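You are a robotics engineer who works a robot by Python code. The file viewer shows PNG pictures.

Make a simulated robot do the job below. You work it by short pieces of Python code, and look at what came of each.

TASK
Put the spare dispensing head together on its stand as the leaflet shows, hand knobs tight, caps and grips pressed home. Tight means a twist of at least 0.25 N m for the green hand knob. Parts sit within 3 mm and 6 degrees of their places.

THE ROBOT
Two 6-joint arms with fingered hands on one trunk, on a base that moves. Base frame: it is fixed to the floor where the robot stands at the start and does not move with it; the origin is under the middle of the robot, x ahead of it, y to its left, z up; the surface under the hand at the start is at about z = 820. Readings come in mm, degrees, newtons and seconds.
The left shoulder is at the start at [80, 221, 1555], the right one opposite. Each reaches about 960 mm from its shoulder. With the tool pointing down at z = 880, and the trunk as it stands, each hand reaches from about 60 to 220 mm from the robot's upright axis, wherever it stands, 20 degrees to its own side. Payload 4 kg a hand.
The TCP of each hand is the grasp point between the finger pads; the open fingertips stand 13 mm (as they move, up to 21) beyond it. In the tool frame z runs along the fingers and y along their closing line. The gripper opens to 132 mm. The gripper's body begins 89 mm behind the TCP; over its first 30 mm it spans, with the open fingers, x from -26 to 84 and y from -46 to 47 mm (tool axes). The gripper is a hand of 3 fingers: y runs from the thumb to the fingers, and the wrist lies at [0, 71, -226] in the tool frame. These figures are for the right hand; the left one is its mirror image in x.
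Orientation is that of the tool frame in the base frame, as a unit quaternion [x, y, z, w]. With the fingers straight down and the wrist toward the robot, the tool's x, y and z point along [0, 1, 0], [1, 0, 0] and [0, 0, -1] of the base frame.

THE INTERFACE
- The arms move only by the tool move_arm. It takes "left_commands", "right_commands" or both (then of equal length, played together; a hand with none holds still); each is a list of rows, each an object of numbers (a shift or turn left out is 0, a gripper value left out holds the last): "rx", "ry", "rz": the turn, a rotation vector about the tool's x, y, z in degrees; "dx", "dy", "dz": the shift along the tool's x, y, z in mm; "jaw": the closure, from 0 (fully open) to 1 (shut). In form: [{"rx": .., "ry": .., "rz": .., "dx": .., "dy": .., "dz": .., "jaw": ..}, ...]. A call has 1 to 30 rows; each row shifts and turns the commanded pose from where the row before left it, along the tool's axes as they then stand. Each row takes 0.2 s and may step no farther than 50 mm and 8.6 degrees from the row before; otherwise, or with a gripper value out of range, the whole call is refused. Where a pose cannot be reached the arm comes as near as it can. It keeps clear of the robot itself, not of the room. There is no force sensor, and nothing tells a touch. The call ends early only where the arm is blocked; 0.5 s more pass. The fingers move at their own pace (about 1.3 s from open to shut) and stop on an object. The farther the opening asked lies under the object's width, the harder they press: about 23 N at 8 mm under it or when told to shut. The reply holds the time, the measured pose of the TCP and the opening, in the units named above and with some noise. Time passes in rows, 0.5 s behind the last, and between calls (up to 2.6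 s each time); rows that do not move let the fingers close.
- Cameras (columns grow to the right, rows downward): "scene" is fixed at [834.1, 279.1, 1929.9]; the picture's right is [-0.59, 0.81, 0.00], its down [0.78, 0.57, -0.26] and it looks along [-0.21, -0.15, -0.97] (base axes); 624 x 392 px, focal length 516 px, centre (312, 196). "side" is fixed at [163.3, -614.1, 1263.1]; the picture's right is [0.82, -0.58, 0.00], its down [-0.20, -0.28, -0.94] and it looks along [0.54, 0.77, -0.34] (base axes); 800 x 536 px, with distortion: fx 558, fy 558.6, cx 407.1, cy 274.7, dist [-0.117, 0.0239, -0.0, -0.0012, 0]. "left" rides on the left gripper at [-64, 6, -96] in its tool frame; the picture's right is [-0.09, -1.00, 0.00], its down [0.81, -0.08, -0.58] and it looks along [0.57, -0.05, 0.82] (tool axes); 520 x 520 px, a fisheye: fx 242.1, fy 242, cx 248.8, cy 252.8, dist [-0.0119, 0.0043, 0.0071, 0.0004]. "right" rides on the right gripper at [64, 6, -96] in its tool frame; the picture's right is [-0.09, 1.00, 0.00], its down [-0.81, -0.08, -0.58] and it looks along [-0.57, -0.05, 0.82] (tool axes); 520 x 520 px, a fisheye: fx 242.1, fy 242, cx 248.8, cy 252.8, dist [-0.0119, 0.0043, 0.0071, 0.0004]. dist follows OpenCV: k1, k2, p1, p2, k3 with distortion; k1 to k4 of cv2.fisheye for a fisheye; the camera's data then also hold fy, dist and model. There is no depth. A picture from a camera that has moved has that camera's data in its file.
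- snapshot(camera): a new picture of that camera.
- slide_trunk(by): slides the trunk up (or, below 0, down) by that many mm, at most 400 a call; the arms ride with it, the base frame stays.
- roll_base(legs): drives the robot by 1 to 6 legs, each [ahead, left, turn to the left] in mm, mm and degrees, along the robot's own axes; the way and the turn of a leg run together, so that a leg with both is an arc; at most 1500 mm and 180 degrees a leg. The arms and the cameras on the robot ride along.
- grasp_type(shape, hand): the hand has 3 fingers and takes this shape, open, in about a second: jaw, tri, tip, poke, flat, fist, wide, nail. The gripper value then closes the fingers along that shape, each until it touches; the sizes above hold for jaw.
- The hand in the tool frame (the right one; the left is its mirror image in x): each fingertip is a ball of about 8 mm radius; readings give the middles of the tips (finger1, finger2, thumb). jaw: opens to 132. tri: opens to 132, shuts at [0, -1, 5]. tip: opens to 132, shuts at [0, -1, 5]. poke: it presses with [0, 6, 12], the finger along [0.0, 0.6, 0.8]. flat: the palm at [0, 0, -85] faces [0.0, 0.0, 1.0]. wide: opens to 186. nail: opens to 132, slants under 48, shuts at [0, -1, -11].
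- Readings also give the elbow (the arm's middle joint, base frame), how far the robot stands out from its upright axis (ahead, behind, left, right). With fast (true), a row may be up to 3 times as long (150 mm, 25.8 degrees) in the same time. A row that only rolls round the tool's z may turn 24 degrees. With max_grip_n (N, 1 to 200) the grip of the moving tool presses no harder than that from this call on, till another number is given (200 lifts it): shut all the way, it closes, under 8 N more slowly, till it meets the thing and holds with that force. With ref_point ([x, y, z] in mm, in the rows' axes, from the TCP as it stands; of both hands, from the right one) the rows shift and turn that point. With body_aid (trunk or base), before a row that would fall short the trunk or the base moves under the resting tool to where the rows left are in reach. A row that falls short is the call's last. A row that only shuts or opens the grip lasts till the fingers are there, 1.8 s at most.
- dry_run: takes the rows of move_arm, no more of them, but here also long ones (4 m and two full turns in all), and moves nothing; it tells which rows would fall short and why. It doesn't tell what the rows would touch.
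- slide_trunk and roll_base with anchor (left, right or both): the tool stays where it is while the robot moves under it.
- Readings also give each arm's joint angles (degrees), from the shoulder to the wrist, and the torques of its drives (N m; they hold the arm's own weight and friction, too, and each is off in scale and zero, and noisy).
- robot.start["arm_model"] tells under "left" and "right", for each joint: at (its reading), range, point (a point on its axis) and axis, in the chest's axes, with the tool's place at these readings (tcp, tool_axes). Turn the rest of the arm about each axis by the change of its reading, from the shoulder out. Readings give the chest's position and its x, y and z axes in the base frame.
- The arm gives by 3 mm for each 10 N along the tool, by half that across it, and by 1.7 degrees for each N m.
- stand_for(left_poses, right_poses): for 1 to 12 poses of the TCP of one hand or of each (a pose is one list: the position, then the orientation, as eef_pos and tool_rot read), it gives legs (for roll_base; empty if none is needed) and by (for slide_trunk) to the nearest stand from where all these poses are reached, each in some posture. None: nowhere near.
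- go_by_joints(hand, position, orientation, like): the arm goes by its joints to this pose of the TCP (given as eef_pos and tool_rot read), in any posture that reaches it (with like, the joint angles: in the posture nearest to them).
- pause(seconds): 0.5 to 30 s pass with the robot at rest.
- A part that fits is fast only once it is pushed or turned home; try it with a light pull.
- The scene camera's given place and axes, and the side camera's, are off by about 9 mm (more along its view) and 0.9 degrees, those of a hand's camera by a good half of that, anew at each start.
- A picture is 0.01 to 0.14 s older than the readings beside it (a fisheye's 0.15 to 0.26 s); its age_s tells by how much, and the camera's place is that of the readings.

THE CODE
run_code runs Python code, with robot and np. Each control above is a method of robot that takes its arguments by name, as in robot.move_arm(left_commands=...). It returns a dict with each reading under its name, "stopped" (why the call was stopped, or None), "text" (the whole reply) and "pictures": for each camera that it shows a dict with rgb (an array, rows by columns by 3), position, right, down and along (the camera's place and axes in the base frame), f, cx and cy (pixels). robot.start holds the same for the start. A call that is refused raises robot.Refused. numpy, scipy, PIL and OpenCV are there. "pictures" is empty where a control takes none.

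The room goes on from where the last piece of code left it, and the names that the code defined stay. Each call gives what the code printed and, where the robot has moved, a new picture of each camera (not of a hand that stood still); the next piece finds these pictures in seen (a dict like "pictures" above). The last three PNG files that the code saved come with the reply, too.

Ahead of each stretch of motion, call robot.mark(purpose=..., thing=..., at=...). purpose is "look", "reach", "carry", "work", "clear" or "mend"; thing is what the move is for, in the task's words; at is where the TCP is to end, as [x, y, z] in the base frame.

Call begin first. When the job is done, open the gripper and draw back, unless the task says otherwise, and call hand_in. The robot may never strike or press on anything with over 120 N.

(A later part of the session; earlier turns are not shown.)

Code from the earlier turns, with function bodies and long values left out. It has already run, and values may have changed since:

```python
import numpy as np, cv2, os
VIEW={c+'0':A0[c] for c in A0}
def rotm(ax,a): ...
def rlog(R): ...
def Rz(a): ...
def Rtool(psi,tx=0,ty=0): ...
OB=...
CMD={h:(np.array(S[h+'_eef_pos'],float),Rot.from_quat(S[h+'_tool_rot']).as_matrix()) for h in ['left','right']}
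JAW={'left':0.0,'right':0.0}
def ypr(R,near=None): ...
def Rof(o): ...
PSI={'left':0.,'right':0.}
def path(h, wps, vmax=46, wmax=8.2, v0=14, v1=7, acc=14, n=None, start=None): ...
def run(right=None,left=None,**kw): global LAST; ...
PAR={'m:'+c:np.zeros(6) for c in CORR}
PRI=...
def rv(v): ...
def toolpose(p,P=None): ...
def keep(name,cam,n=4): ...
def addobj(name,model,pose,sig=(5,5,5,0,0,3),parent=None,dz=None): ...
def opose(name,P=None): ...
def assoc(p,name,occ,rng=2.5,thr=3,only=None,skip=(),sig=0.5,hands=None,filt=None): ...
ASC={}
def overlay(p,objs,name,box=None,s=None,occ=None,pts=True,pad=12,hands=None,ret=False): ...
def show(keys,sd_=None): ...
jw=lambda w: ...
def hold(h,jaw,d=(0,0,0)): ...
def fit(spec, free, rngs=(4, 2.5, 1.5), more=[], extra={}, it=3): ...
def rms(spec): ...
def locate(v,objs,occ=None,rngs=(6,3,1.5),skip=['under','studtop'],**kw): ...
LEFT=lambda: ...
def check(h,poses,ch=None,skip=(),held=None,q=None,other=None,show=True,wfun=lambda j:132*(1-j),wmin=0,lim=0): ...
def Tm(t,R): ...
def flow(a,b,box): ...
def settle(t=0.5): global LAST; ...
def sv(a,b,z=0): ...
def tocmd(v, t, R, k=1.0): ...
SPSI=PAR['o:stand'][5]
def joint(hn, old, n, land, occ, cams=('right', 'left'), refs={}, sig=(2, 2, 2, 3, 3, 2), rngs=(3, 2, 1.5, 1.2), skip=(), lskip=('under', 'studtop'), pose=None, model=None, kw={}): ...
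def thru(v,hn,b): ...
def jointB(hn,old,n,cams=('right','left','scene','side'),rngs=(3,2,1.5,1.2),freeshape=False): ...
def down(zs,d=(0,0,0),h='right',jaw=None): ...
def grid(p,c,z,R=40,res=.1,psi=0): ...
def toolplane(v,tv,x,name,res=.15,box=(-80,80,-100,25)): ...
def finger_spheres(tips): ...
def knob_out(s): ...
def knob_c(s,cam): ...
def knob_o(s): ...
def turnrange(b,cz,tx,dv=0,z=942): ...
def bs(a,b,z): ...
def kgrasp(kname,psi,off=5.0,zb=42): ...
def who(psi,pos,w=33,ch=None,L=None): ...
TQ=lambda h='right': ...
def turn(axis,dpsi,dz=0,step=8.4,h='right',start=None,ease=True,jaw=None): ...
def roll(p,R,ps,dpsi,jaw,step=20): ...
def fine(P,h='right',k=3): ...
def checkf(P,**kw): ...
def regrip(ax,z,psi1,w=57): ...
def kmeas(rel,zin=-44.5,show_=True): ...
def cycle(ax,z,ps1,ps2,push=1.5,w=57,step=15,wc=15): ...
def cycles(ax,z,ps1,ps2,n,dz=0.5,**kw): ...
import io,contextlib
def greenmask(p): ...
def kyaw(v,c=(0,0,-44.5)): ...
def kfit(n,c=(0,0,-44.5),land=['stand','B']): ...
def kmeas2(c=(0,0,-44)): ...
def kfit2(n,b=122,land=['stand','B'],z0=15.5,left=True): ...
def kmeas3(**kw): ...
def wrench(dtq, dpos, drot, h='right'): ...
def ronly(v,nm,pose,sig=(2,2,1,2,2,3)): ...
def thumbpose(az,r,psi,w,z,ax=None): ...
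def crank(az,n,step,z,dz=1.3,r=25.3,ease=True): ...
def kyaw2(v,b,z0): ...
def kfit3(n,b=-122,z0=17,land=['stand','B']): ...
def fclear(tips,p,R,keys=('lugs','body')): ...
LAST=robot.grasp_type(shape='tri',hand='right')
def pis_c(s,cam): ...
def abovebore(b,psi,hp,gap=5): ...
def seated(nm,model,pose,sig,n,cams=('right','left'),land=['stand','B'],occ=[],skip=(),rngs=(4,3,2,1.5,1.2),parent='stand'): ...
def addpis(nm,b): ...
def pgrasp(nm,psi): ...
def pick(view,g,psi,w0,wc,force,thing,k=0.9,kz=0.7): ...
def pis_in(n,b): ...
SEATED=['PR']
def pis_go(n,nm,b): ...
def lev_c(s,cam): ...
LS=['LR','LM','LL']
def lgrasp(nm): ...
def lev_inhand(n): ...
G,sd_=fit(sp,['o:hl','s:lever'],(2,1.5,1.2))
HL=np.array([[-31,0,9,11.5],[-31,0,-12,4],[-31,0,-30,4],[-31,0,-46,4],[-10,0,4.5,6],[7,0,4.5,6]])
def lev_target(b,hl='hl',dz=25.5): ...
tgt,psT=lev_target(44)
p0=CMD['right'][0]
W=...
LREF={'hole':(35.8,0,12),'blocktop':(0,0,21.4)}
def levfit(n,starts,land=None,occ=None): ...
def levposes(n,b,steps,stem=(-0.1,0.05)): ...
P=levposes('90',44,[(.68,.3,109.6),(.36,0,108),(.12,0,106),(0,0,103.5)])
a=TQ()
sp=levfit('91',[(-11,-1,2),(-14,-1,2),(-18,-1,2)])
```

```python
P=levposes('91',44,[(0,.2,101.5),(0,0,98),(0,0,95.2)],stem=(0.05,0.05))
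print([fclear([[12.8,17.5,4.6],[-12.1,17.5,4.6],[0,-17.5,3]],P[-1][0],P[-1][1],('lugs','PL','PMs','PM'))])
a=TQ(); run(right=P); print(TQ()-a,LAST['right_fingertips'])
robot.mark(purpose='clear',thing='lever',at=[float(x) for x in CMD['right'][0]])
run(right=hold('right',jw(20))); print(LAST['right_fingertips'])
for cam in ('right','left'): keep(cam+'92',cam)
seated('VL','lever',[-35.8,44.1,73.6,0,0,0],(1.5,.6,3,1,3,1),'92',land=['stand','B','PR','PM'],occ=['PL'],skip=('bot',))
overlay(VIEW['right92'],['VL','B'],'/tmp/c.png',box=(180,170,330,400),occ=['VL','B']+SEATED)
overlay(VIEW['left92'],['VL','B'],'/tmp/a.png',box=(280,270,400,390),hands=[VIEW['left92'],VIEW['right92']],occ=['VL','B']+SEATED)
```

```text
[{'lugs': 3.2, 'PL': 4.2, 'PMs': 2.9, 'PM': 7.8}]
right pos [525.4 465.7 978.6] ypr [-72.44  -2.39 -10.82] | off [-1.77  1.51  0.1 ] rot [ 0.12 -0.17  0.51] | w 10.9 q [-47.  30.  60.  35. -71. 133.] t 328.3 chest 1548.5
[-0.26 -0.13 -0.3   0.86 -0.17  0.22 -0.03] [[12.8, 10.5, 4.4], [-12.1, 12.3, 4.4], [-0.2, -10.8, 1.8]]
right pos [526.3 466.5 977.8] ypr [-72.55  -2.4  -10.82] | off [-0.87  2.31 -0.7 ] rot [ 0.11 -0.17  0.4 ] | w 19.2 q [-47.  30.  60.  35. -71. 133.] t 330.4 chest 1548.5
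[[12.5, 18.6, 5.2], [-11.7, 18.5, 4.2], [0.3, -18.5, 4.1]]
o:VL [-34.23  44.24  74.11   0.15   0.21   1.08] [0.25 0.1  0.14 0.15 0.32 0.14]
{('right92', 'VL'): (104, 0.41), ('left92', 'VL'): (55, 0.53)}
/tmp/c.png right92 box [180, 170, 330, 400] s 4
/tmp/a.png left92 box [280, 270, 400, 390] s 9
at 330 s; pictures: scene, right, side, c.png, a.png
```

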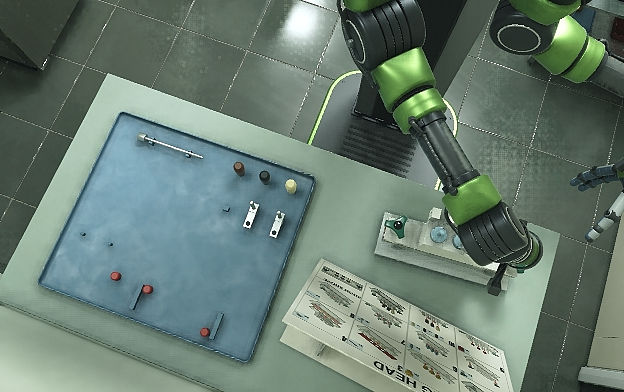

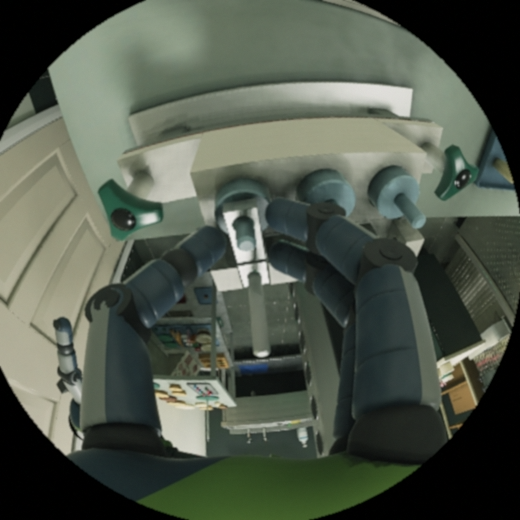

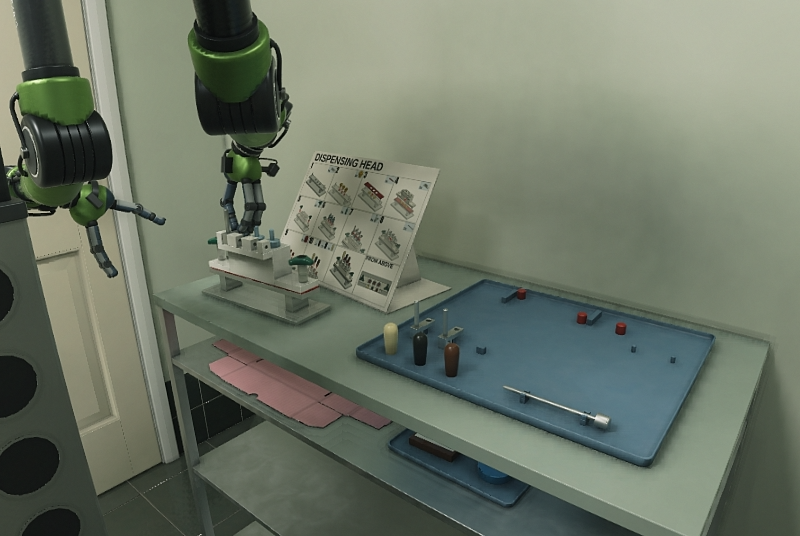

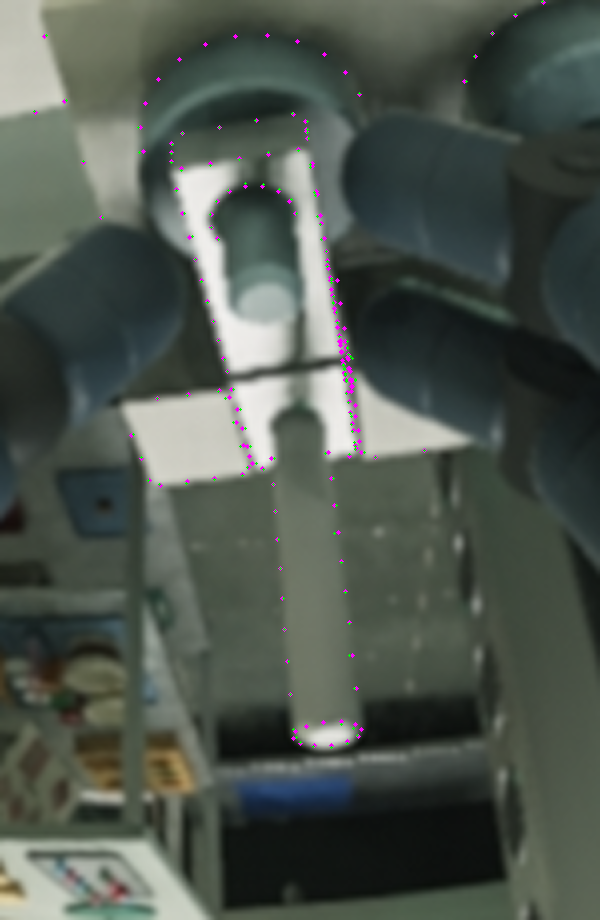

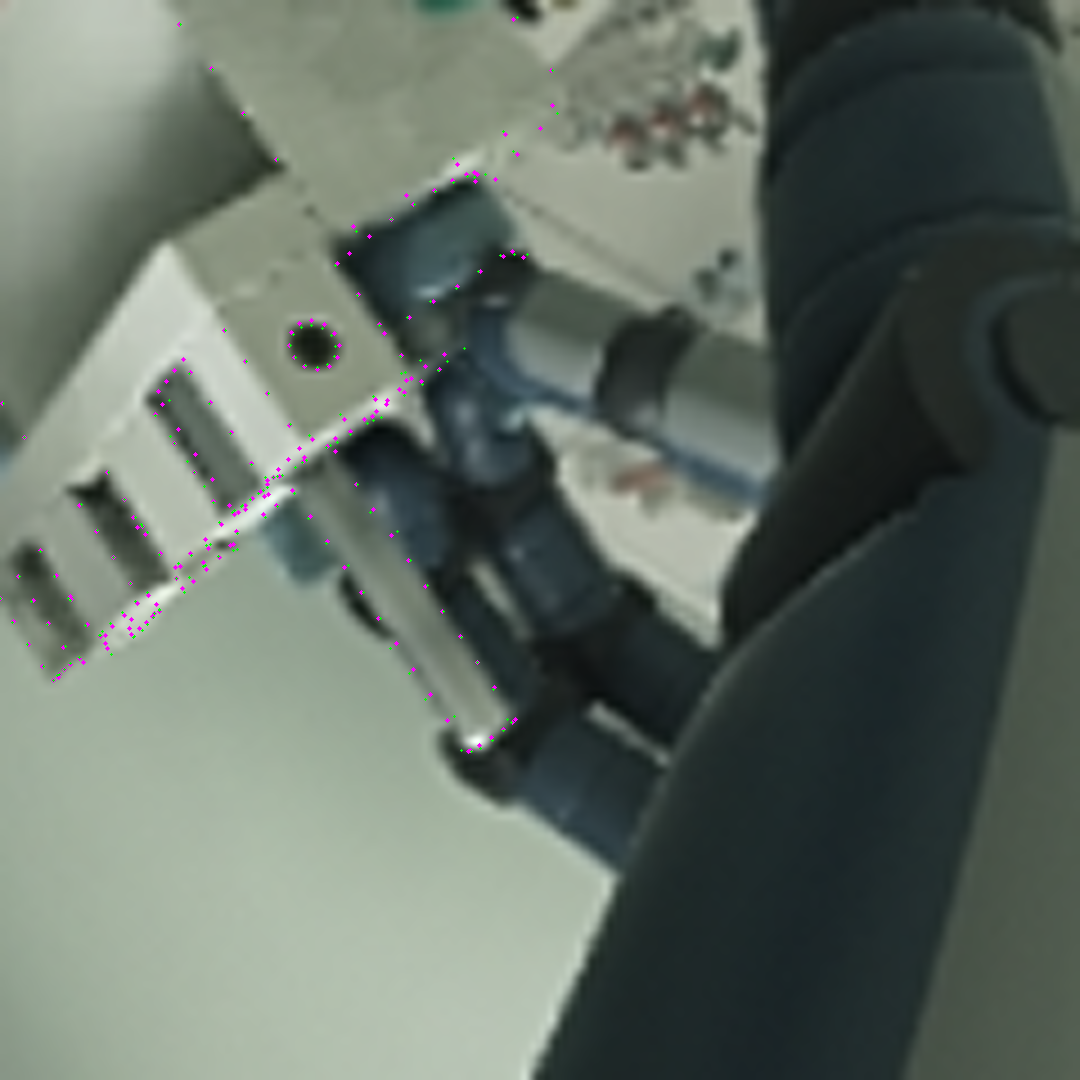

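```python
def addlev(nm):
    t,R=opose(nm); OB[nm]=('b',t+R@[17.2,0,10.7],R,np.array([27.5,8,10.7])); OB[nm+'p']=('c',t.copy(),4,t[2],t[2]+70.5)
addlev('VL')
print(Rtool(-74,0,4)[:,2], Rtool(-74,0,4)[:,0])
PT=4
def lev_go(nm):
    g,psL=lgrasp(nm); p0=CMD['right'][0]; o=ypr(CMD['right'][1],PSI['right'])
    W=[(p0+[0,0,14],tuple(o),None),(p0+sv(3,-14,32),(o[0],o[1]*.7,o[2]*.7),jw(22)),(p0+sv(22,-95,44),(o[0],0,o[2]*.3),jw(28)),((690,160,975),(psL,0,PT*.6),jw(30)),(g+[-2,6,72],(psL,0,PT),jw(30)),(g+[0,0,40],(psL,0,PT),jw(30))]
    P=path('right',W,v0=9,v1=8)
    check('right',P,other=LEFT(),wmin=19)
    robot.mark(purpose='reach',thing='lever',at=[float(x) for x in g])
    run(right=P); settle(); return g,psL
g,psL=lev_go('LM')
keep('right93','right')
sp=locate('right93',['LM','LL'],['LM','LL'],rngs=(5,3,2,1.5),skip=('armb',))
overlay(VIEW['right93'],['LM','LL'],'/tmp/b.png')
```

```text
[ 0.07  0.02 -1.  ] [0.96 0.27 0.07]
right 15 rows; ik err 0.0 margin (21.7, 'row', 11, 'J', 4) dq 10 qend [  8.   8.  75.  40. -88.  77.] [('PLs', (5.7, 0)), ('PMs', (11.1, 0)), ('VL', (11.5, 0)), ('VLp', (13.2, 0)), ('lugs', (15.2, 0))]
right pos [745.3  47.4 883.5] ypr [-73.77  -0.1    3.92] | off [ 2.7   0.29 -1.9 ] rot [-0.11  0.05  0.26] | w 29.1 q [  8.   8.  76.  40. -88.  76.] t 334.5 chest 1548.7
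right93 tool [744.26  47.36 883.59] [-73.75  -0.03   3.94] -cmd [ 1.67  0.25 -1.81] [-0.05  0.05  0.28] adj [-0.57 -1.03 -0.24 -0.01 -0.02 -0.03] sd [0.12 0.09 0.17]
{('right93', 'LM'): (92, 0.26), ('right93', 'LL'): (37, 0.24)}
/tmp/b.png right93 box [126, 179, 276, 333] s 7
at 335 s; pictures: scene, right, side, b.png
```

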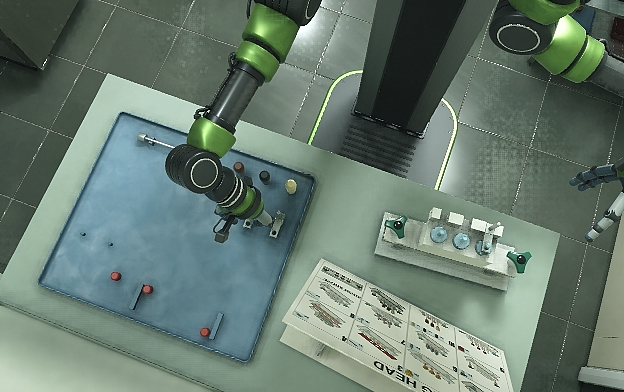

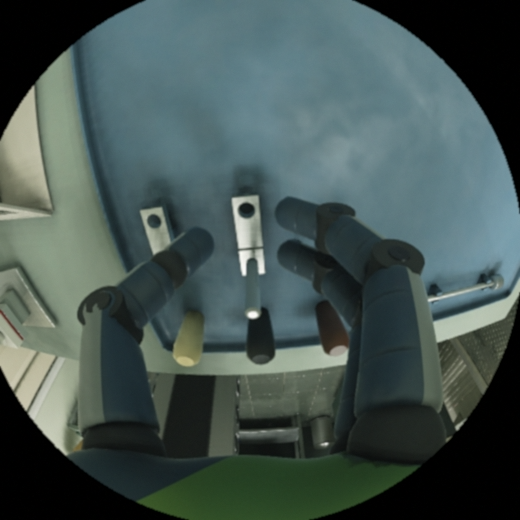

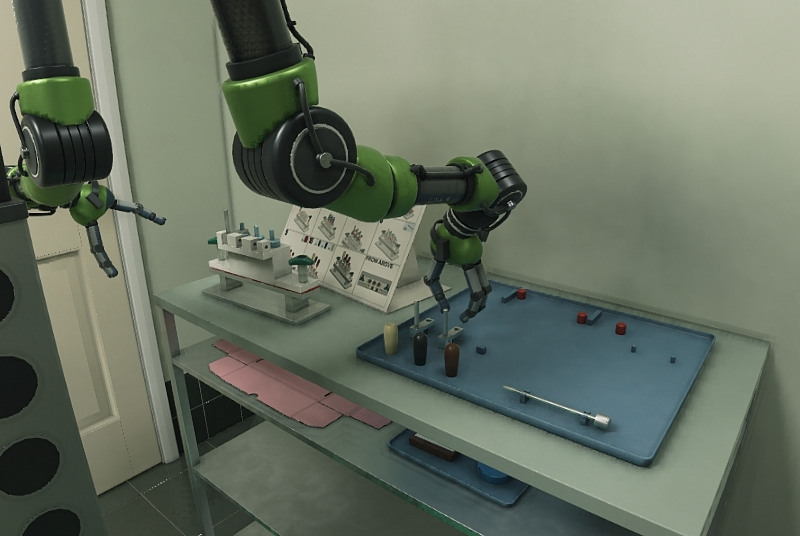

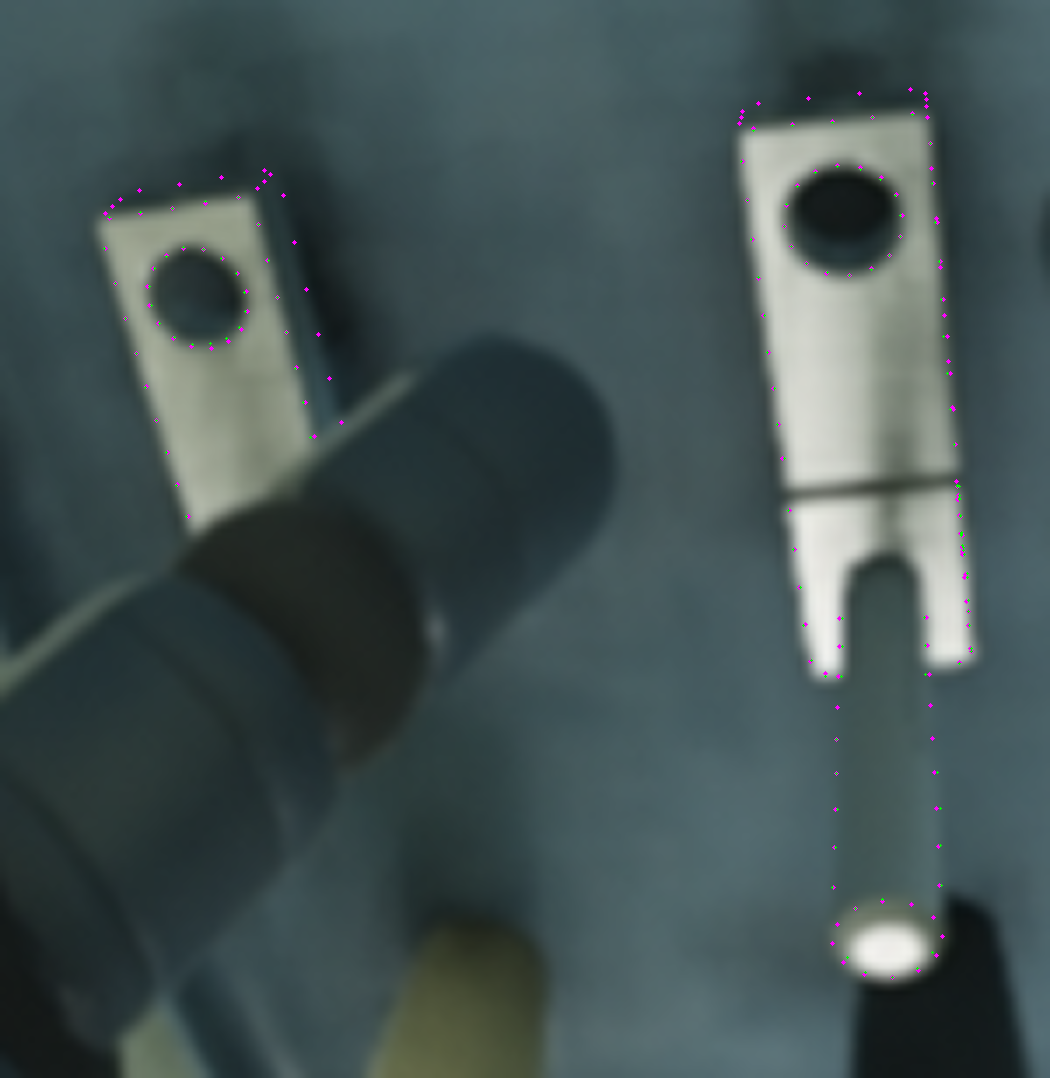

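```python
def pick(view,g,o3,w0,wc,force,thing,k=0.9,kz=0.7,extra=0):
    R=Rof(o3) if not np.isscalar(o3) else Rtool(o3)
    pc,o=tocmd(view,g,R,k=k); pc[2]=tocmd(view,g,R,k=kz)[0][2]
    p0=CMD['right'][0]; mid=np.r_[pc[:2],(p0[2]+pc[2])/2]
    P=path('right',[(mid,tuple(o),jw(w0)),(pc,tuple(o),jw(w0))],vmax=12,v0=6,v1=4,acc=5)
    P+=[(P[-1][0],P[-1][1],jw(wc),P[-1][3])]*(1+extra)
    robot.mark(purpose='reach',thing=thing,at=[float(x) for x in g])
    run(right=P,max_grip_n=force); print(LAST['right_fingertips'])
GX=30.5; GZ=20.1
def lev_inhand(n):
    keep('right'+n,'right',2); addobj('hl','lever',[0,-GX,-GZ+2,0,PT,90],(2,2,1.5,2,2,2),'right'+n)
    sp=[('right'+n,'hl',dict(occ=['hl']))]; G,sd_=fit(sp,['o:hl'],(6,4,2.5,1.5)); show(['o:hl'],sd_); rms(sp)
def lev_carry(b,n,keys):
    for k in keys: OB.pop(k)
    psT=SPSI-PAR['o:hl'][5]; tgt=bs(-35.8+GX,b,70+GZ+32)+[0.8,-0.3,1]; p0=CMD['right'][0]; o=ypr(CMD['right'][1],PSI['right'])
    W=[(p0+[0,0,20],tuple(o),None),(p0+[-4,14,85],(o[0],0,PT*.8),None),((680,170,1002),(psT,0,PT*.4),None),(tgt+[34,-94,19],psT,None),(tgt+[5,-14,13],psT,None),(tgt,psT,None)]
    P=path('right',W,v0=8,v1=7)
    check('right',P,held=HL,other=LEFT(),skip=('table',),wmin=14)
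    robot.mark(purpose='carry',thing='lever',at=[float(x) for x in tgt-[0,0,24]])
    run(right=P); settle(); print(LAST['right_fingertips'])
    for cam in ('right','left'): keep(cam+n,cam,3)
    sp=levfit(n,[(3,0,0),(-1,0,0),(-5,-1,1),(-10,-1,1)],land=['stand','B','PR','PM'],occ=['stand','B']+SEATED+VS)
    overlay(VIEW['right'+n],['hl'+n,'B'],'/tmp/c.png',box=(180,170,330,400),occ=['hl'+n,'B']+SEATED+VS)
    overlay(VIEW['left'+n],['hl'+n,'B'],'/tmp/a.png',box=(270,280,390,400),hands=[VIEW['left'+n],VIEW['right'+n]],occ=['hl'+n,'B']+SEATED+VS)
VS=['VL']
g,psL=lgrasp('LM')
pick('right93',g,(psL,0,PT),27,3,20,'lever',extra=1)
lev_inhand('94')
assert 9<LAST['right_width']<17 and abs(PAR['o:hl'][5]-90)<5
lev_carry(0,'95',['levM','lpM'])
```

```text
right pos [742.5  48.1 845.5] ypr [-74.13   0.21   4.31] | off [ 1.88  1.35 -0.77] rot [ 0.24 -0.2   0.19] | w 12.6 q [  8.   9.  68.  41. -82.  72.] t 337.7 chest 1548.7
[[12.3, 14.0, 4.8], [-12.4, 13.9, 4.6], [0.2, -12.7, 3.9]]
o:hl [  1.08 -32.86 -17.42   0.39   4.63  91.15] [0.12 0.34 0.29 0.39 0.53 0.14]
{('right94', 'hl'): (74, 0.39)}
right 15 rows; ik err 0.0 margin (18.3, 'row', 4, 'J', 4) dq 7 qend [-46.  18.  82.  30. -73. 130.] [('PMs', (8.0, 14)), ('lugs', (10.6, 14)), ('PRs', (19.0, 14)), ('lpL', (19.8, 0)), ('PLs', (20.6, 14))]
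right pos [538.4 420.3 999.6] ypr [-71.11  -0.06   0.34] | off [-2.36 -1.99 -1.89] rot [ 0.06 -0.34  0.22] | w 12.6 q [-46.  17.  83.  30. -73. 130.] t 342.1 chest 1550.0
[[12.3, 14.0, 4.8], [-12.4, 13.9, 4.6], [0.2, -12.7, 3.9]]
3 0 0 140 [  0.4 -31.4 -18.6   1.9   1.4  91.1]
-1 0 0 140 [  0.4 -31.4 -18.6   1.9   1.3  91.1]
-5 -1 1 87 [  0.3 -29.8 -23.9   2.   -4.6  91.3]
-10 -1 1 91 [  0.2 -27.4 -26.    1.9 -10.8  91.2]
o:hl95 [  0.28 -31.5  -18.63   2.23   1.54  91.01] [0.14 0.2  0.16 0.24 0.3  0.17]
{('right95', 'stand'): (45, 0.34), ('right95', 'B'): (88, 0.46), ('right95', 'PR'): (25, 0.61), ('right95', 'PM'): (29, 0.52), ('right95', 'hl95'): (62, 0.43), ('left95', 'stand'): (66, 0.4), ('left95', 'B'): (179, 0.41), ('left95', 'PR'): (9, 0.33), ('left95', 'PM'): (14, 0.47), ('left95', 'hl95'): (79, 0.34)}
right95 -cmd [-0.41 -1.42 -1.51] [ 0.22 -0.22  0.29]
hl95 tilt [ 1.26 -2.36] yaw 0.19 {'origin': array([-36.78,  -1.42, 106.36]), 'hole': array([ -0.73,  -1.8 , 117.57]), 'blocktop': array([-36.31,  -2.3 , 127.74])}
/tmp/c.png right95 box [180, 170, 330, 400] s 4
/tmp/a.png left95 box [270, 280, 390, 400] s 9
at 343 s; pictures: scene, right, side, c.png, a.png
```

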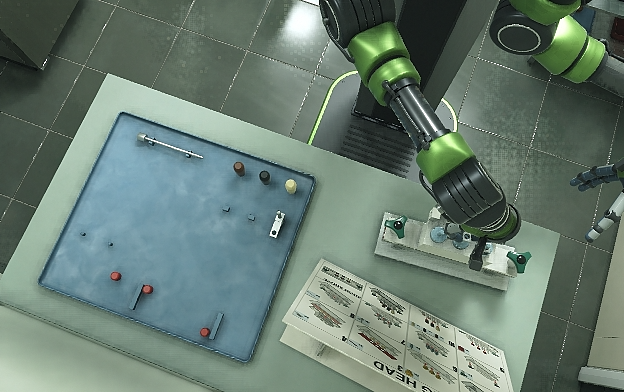

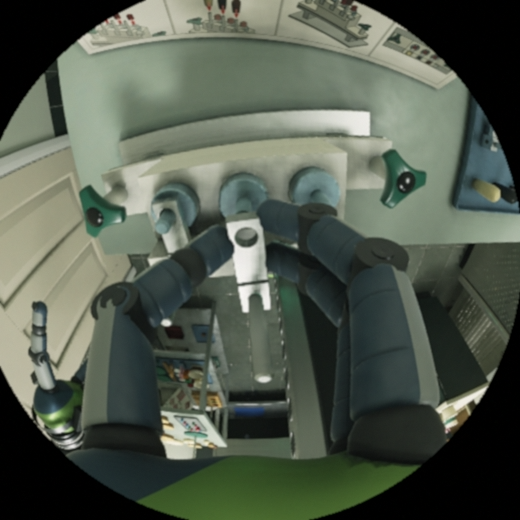

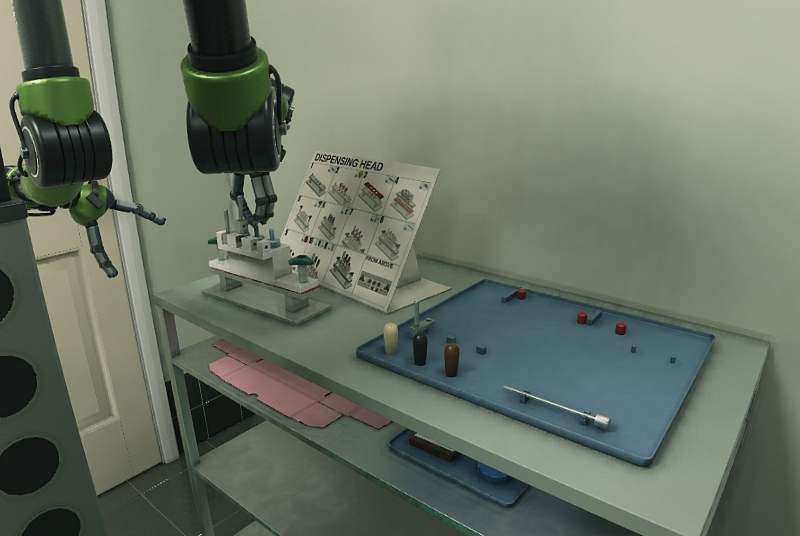

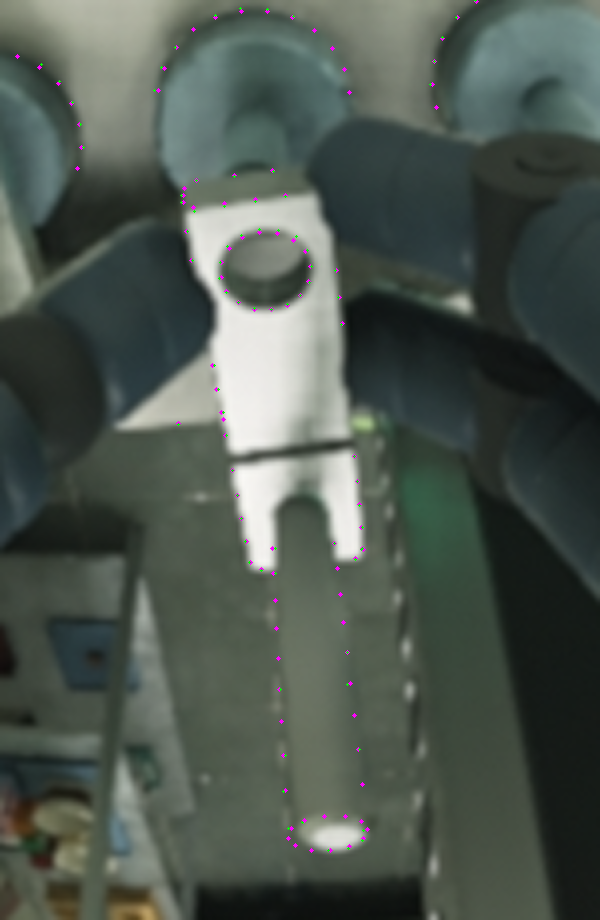

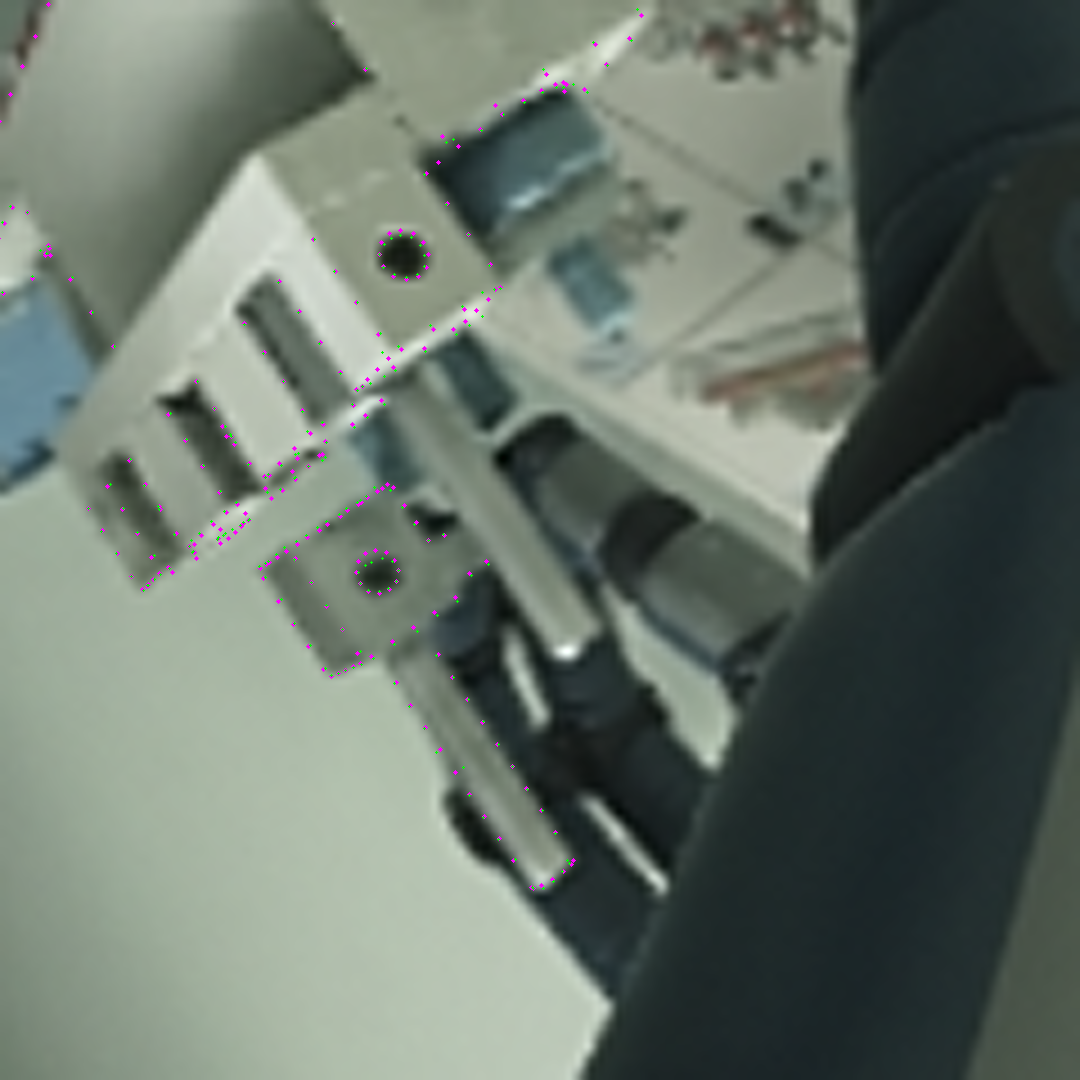

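```python
def lev_look(n,b,starts,box=(270,280,390,400)):
    for cam in ('right','left'): keep(cam+n,cam,3)
    sp=levfit(n,starts,land=['stand','B','PR','PM'],occ=['stand','B']+SEATED+VS)
    overlay(VIEW['right'+n],['hl'+n,'B'],'/tmp/c.png',box=(180,170,330,400),occ=['hl'+n,'B']+SEATED+VS)
    overlay(VIEW['left'+n],['hl'+n,'B'],'/tmp/a.png',box=box,hands=[VIEW['left'+n],VIEW['right'+n]],occ=['hl'+n,'B']+SEATED+VS)
P=levposes('95',0,[(.5,.45,115),(.1,.05,112),(0,0,109.8)],stem=(0.2,0.0))
run(right=P); print(LAST['right_fingertips'])
lev_look('96',0,[(1.5,0,2),(-2,0,2)])
```

```text
right pos [541.8 424.9 990.5] ypr [-71.    -2.58   1.54] | off [ 0.94  0.32 -3.1 ] rot [-0.16 -0.31  0.49] | w 12.6 q [-47.  18.  81.  27. -72. 131.] t 343.7 chest 1550.0
[[12.3, 14.0, 4.8], [-12.4, 13.9, 4.6], [0.2, -12.7, 3.9]]
1.5 0 2 138 [ -0.2 -31.9 -18.8   3.2   2.1  90.8]
-2 0 2 138 [ -0.2 -31.9 -18.8   3.2   2.   90.8]
o:hl96 [ -0.28 -31.95 -18.77   3.2    2.1   90.78] [0.13 0.2  0.16 0.18 0.31 0.17]
{('right96', 'stand'): (42, 0.32), ('right96', 'B'): (84, 0.56), ('right96', 'PR'): (22, 0.52), ('right96', 'PM'): (23, 0.59), ('right96', 'hl96'): (64, 0.37), ('left96', 'stand'): (64, 0.4), ('left96', 'B'): (183, 0.42), ('left96', 'PR'): (4, 0.09), ('left96', 'PM'): (7, 0.56), ('left96', 'hl96'): (74, 0.34)}
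right96 -cmd [-0.1  -0.81 -0.05] [-0.08 -0.27  0.54]
hl96 tilt [ 0.6  -0.68] yaw 0.01 {'origin': array([-35.45,   0.79,  99.11]), 'hole': array([  0.47,   0.65, 110.73]), 'blocktop': array([-35.23,   0.54, 120.51])}
/tmp/c.png right96 box [180, 170, 330, 400] s 4
/tmp/a.png left96 box [270, 280, 390, 400] s 9
at 344 s; pictures: scene, right, side, c.png, a.png
```

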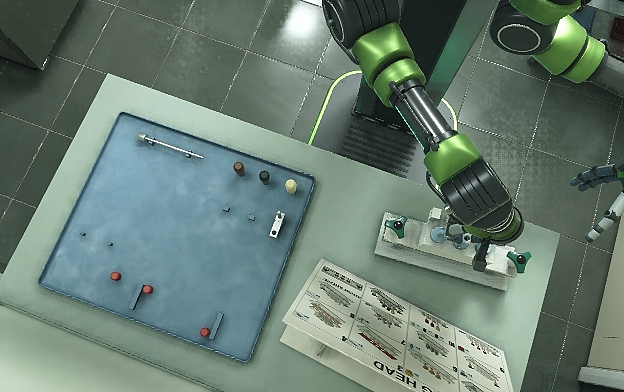

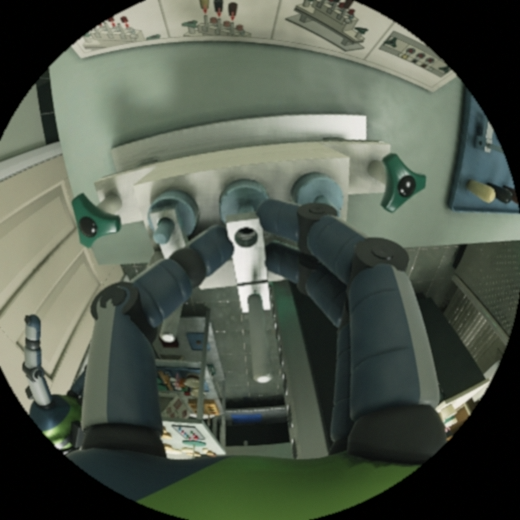

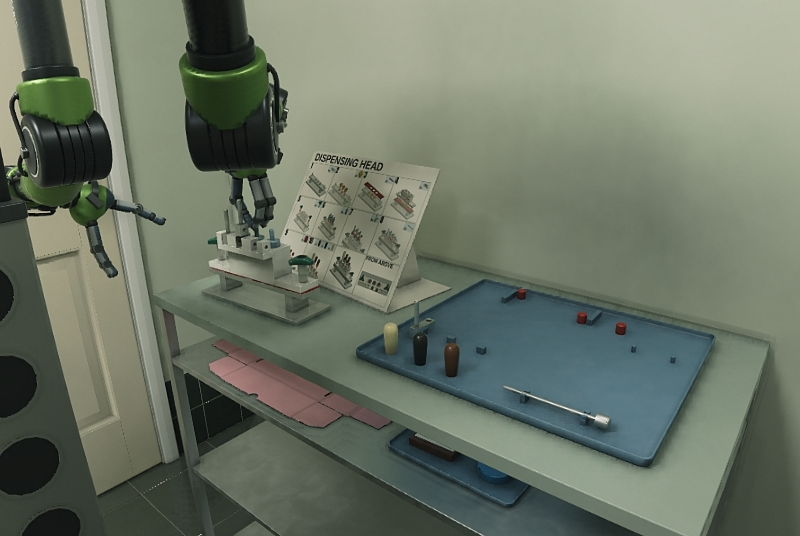

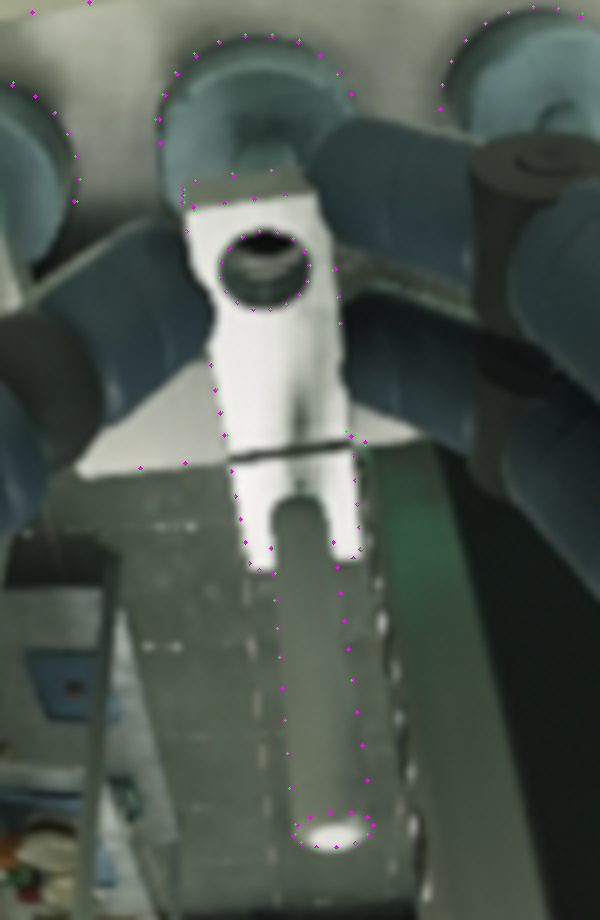

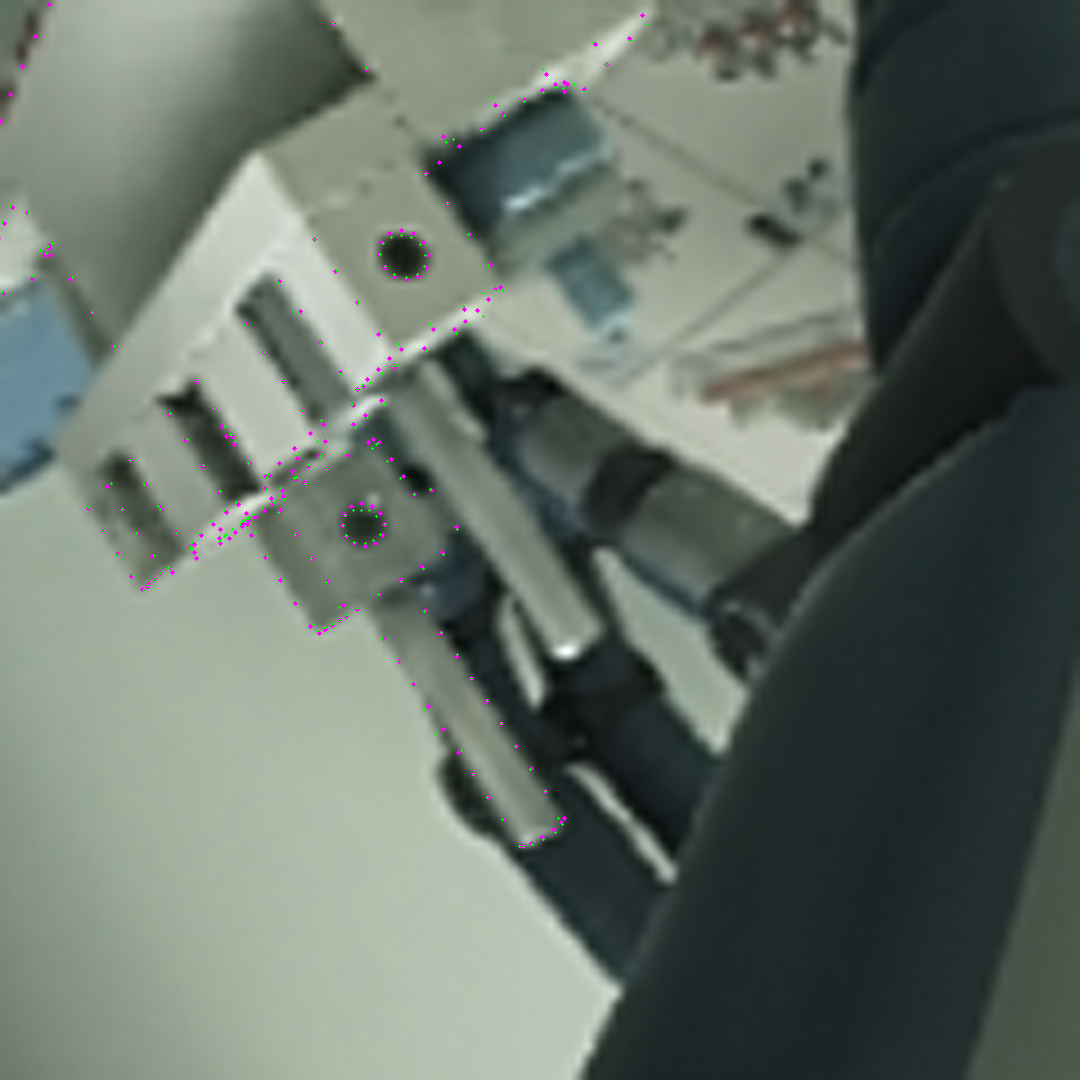

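```python
def lev_insert(n,b,nm,d=(0,0),zrel=94.8,land=['stand','B','PR']):
    to,Ro=opose('hl'+n); ts,Rs=opose('stand'); h0=Rs.T@(to+Ro@np.array([35.7,0,12.])-ts)
    p0,R=CMD['right']; ps=PSI['right']; j=JAW['right']; D=sv(d[0],d[1],0)
    P=[(p0+D*s+[0,0,z-h0[2]],R,j,ps) for s,z in ((.8,h0[2]-.8),(1,108.3),(1,106.5),(1,104.3),(1,101.8))]
    a=TQ(); run(right=P); print(TQ()-a,LAST['right_fingertips']); m=str(int(n)+1)
    for cam in ('right','left'): keep(cam+m,cam,2)
    pit=PAR['o:hl'+n][4]
    levfit(m,[(pit,0,2)],land=land,occ=['stand','B']+SEATED+VS)
    to,Ro=opose('hl'+m); h1=Rs.T@(to+Ro@np.array([35.7,0,12.])-ts); o1=Rs.T@(to-ts)
    if h1[2]>103.8 or o1[2]>92 or abs(PAR['o:hl'+m][4]-pit)>2.5:
        print('NOT IN'); overlay(VIEW['right'+m],['hl'+m,'B'],'/tmp/c.png',box=(180,170,330,400)); return
    p0=CMD['right'][0]; D=sv(np.clip(-0.45-h1[0],-1,1),0,0)
    P=[(p0+D*s+[0,0,(zrel-h1[2])*f],R,j,ps) for s,f in ((.5,.35),(1,.72),(1,1))]
    print(fclear([[12.5,17.5,4.6],[-12.3,17.5,4.6],[0,-17.5,3.5]],P[-1][0]+toolpose(VIEW['right'+m])[0]-p0,R,[k for k in OB if k in('lugs','PL','PM','PR','PLs','PMs','PRs','VL','VM')]))
    run(right=P); robot.mark(purpose='clear',thing='lever',at=[float(x) for x in CMD['right'][0]])
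    run(right=hold('right',jw(20))); m=str(int(n)+2)
    for cam in ('right','left'): keep(cam+m,cam)
    seated(nm,'lever',[-35.5,b+.1,73.8,0,0,0],(1.5,.6,3,1,3,1),m,land=land,occ=[s for s in SEATED if s not in land]+VS,skip=('bot',)); VS.append(nm); addlev(nm)
    overlay(VIEW['right'+m],[nm,'B'],'/tmp/c.png',box=(180,170,330,400),occ=['B']+SEATED+VS)
    overlay(VIEW['left'+m],VS+['B'],'/tmp/a.png',box=(260,280,380,400),hands=[VIEW['left'+m],VIEW['right'+m]],occ=['B']+SEATED+VS)
lev_insert('96',0,'VM',d=(-0.3,-0.5),zrel=95.3)
```

```text
right pos [539.3 424.1 981.3] ypr [-71.    -2.58   1.54] | off [-1.44  0.09 -3.37] rot [-0.16 -0.31  0.49] | w 12.6 q [-47.  18.  80.  27. -71. 130.] t 345.1 chest 1550.0
[-0.7  -0.13 -0.05 -0.18  0.14  0.21  0.05] [[12.3, 14.0, 4.8], [-12.4, 13.9, 4.6], [0.2, -12.7, 3.9]]
2.1004420800478085 0 2 134 [ -0.4 -31.8 -18.7   3.2   2.   90.7]
o:hl97 [ -0.4  -31.74 -18.69   3.26   1.98  90.72] [0.13 0.2  0.16 0.19 0.32 0.16]
{('right97', 'stand'): (45, 0.38), ('right97', 'B'): (83, 0.47), ('right97', 'PR'): (20, 0.51), ('right97', 'hl97'): (66, 0.36), ('left97', 'stand'): (65, 0.4), ('left97', 'B'): (165, 0.41), ('left97', 'PR'): (1, 0.08), ('left97', 'hl97'): (68, 0.46)}
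right97 -cmd [ 0.54 -1.55 -1.39] [-0.1  -0.21  0.48]
hl97 tilt [ 0.53 -0.75] yaw -0.12 {'origin': array([-35.21,  -0.45,  88.95]), 'hole': array([  0.7 ,  -0.68, 100.62]), 'blocktop': array([-35.02,  -0.73, 110.35])}
{'lugs': 0.8, 'PR': 9.4, 'PRs': 2.9, 'PM': 4.6, 'PMs': 4.7, 'PL': 9.7, 'PLs': 7.7, 'VL': 11.0}
right pos [540.3 423.6 976.8] ypr [-71.    -2.58   1.54] | off [ 0.5  -0.07 -2.55] rot [-0.16 -0.31  0.49] | w 13.3 q [-47.  18.  79.  27. -70. 130.] t 346.2 chest 1550.0
right pos [540.2 423.7 977.1] ypr [-71.    -2.58   1.54] | off [ 0.4   0.03 -2.25] rot [-0.16 -0.31  0.49] | w 18.7 q [-47.  18.  79.  27. -70. 130.] t 347.0 chest 1550.1
o:VM [-35.09   0.38  73.83   2.54  -1.89  -0.7 ] [0.33 0.15 0.27 0.23 0.57 0.25]
{('right98', 'VM'): (42, 0.46), ('left98', 'VM'): (38, 0.54)}
/tmp/c.png right98 box [180, 170, 330, 400] s 4
/tmp/a.png left98 box [260, 280, 380, 400] s 9
at 347 s; pictures: scene, right, side, c.png, a.png
```

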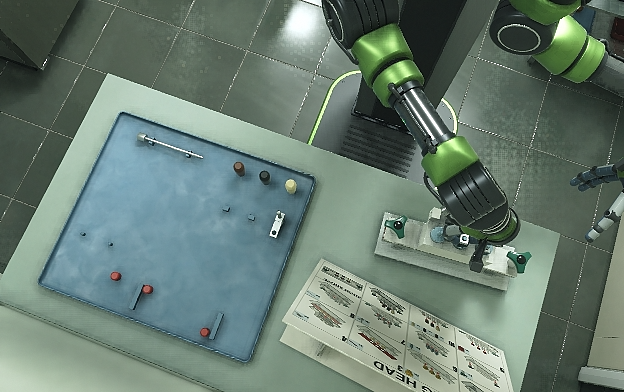

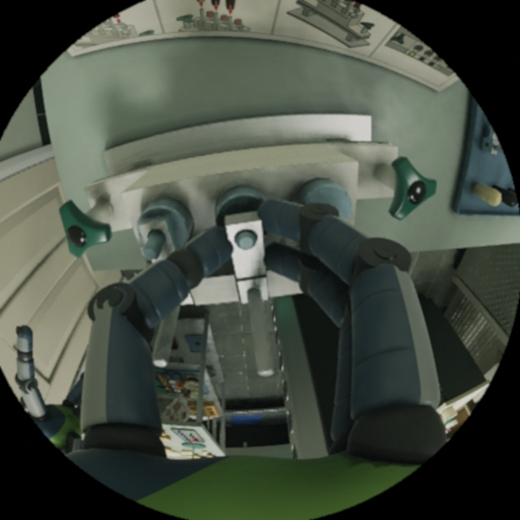

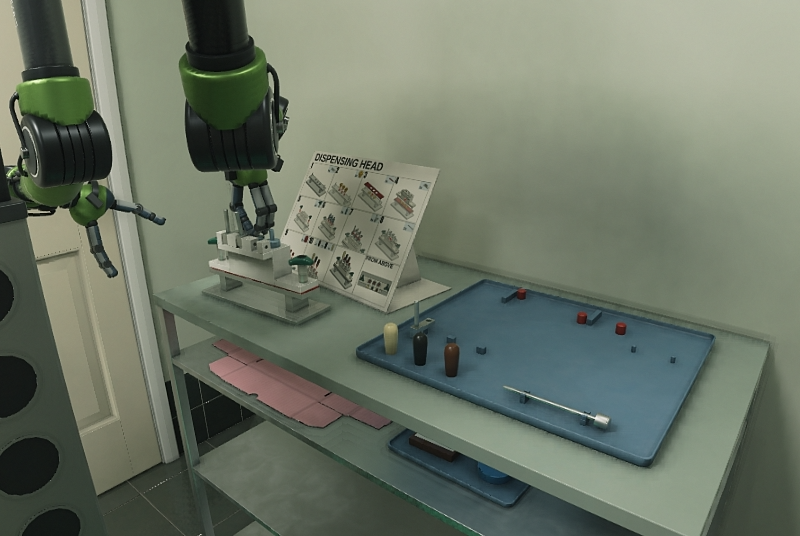

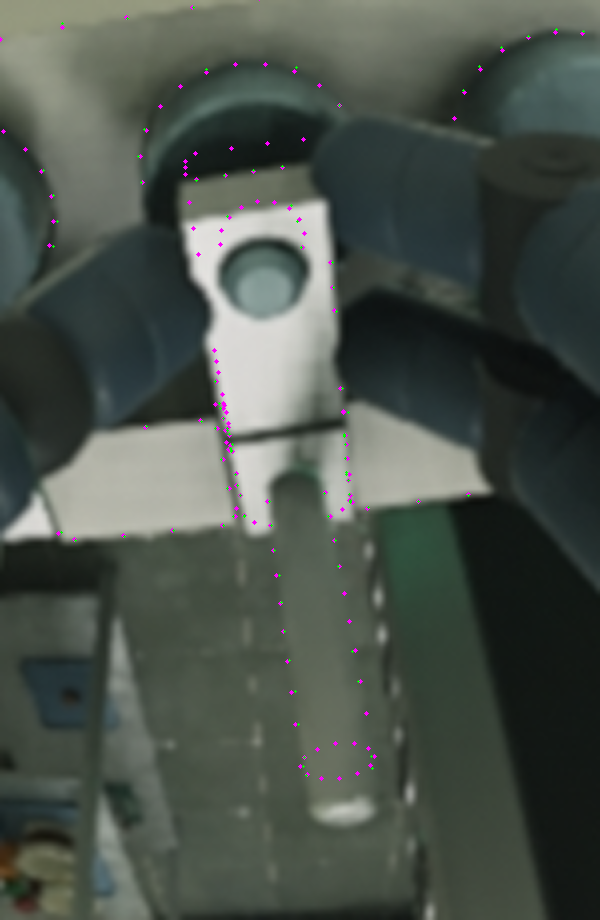

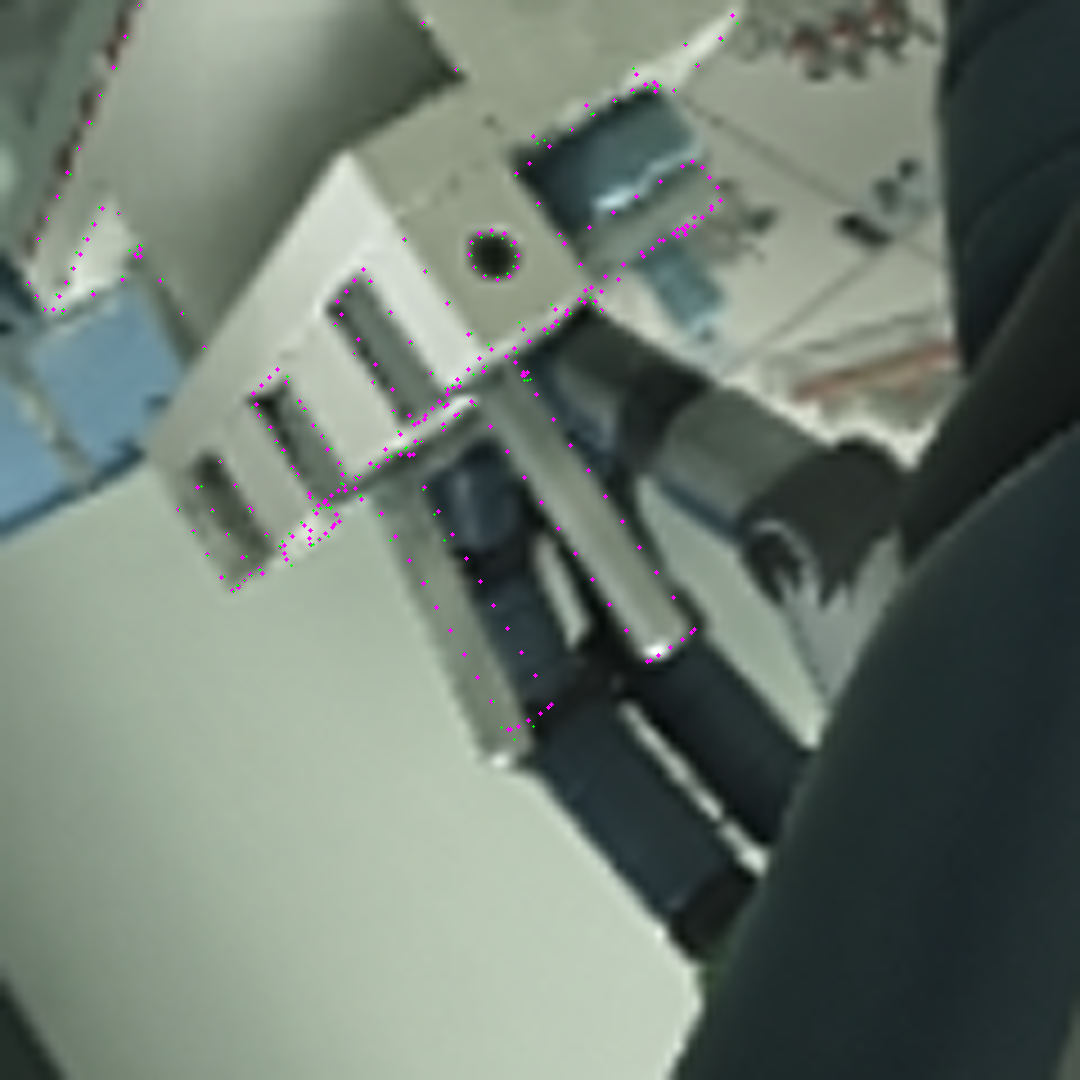

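```python
VS.remove('VM'); print(LAST['right_fingertips'])
seated('VM','lever',[-33,0.1,77.5,1.5,-8,0],(1.5,.6,3,2,3,1),'98',land=['stand','B','PR'],occ=['PM','PL']+VS,skip=('bot',),rngs=(6,4,3,2,1.5))
VS.append('VM')
overlay(VIEW['right98'],['VM','B','PM'],'/tmp/c.png',box=(180,170,330,400),occ=['B']+SEATED+VS)
overlay(VIEW['left98'],VS+['B'],'/tmp/a.png',box=(260,280,380,400),hands=[VIEW['left98'],VIEW['right98']],occ=['B']+SEATED+VS)
t,R=toolpose(VIEW['right98']); to,Ro=opose('VM'); print([(Ro.T@(t+R@x-to)).round(1) for x in VIEW['right98']['tips']])
```

```text
[[11.7, 14.6, 5.2], [-12.0, 16.3, 4.9], [0.6, -15.2, 2.0]]
o:VM [-32.77   0.31  77.6    2.77  -9.04  -0.03] [0.28 0.15 0.16 0.23 0.35 0.17]
{('right98', 'VM'): (69, 0.45), ('left98', 'VM'): (48, 0.56)}
/tmp/c.png right98 box [180, 170, 330, 400] s 4
/tmp/a.png left98 box [260, 280, 380, 400] s 9
[array([ 42.7, -15. ,  15.3]), array([ 19.2, -16.3,  18.8]), array([32.2, 15.1, 17.1])]
at 347 s; pictures: c.png, a.png
```

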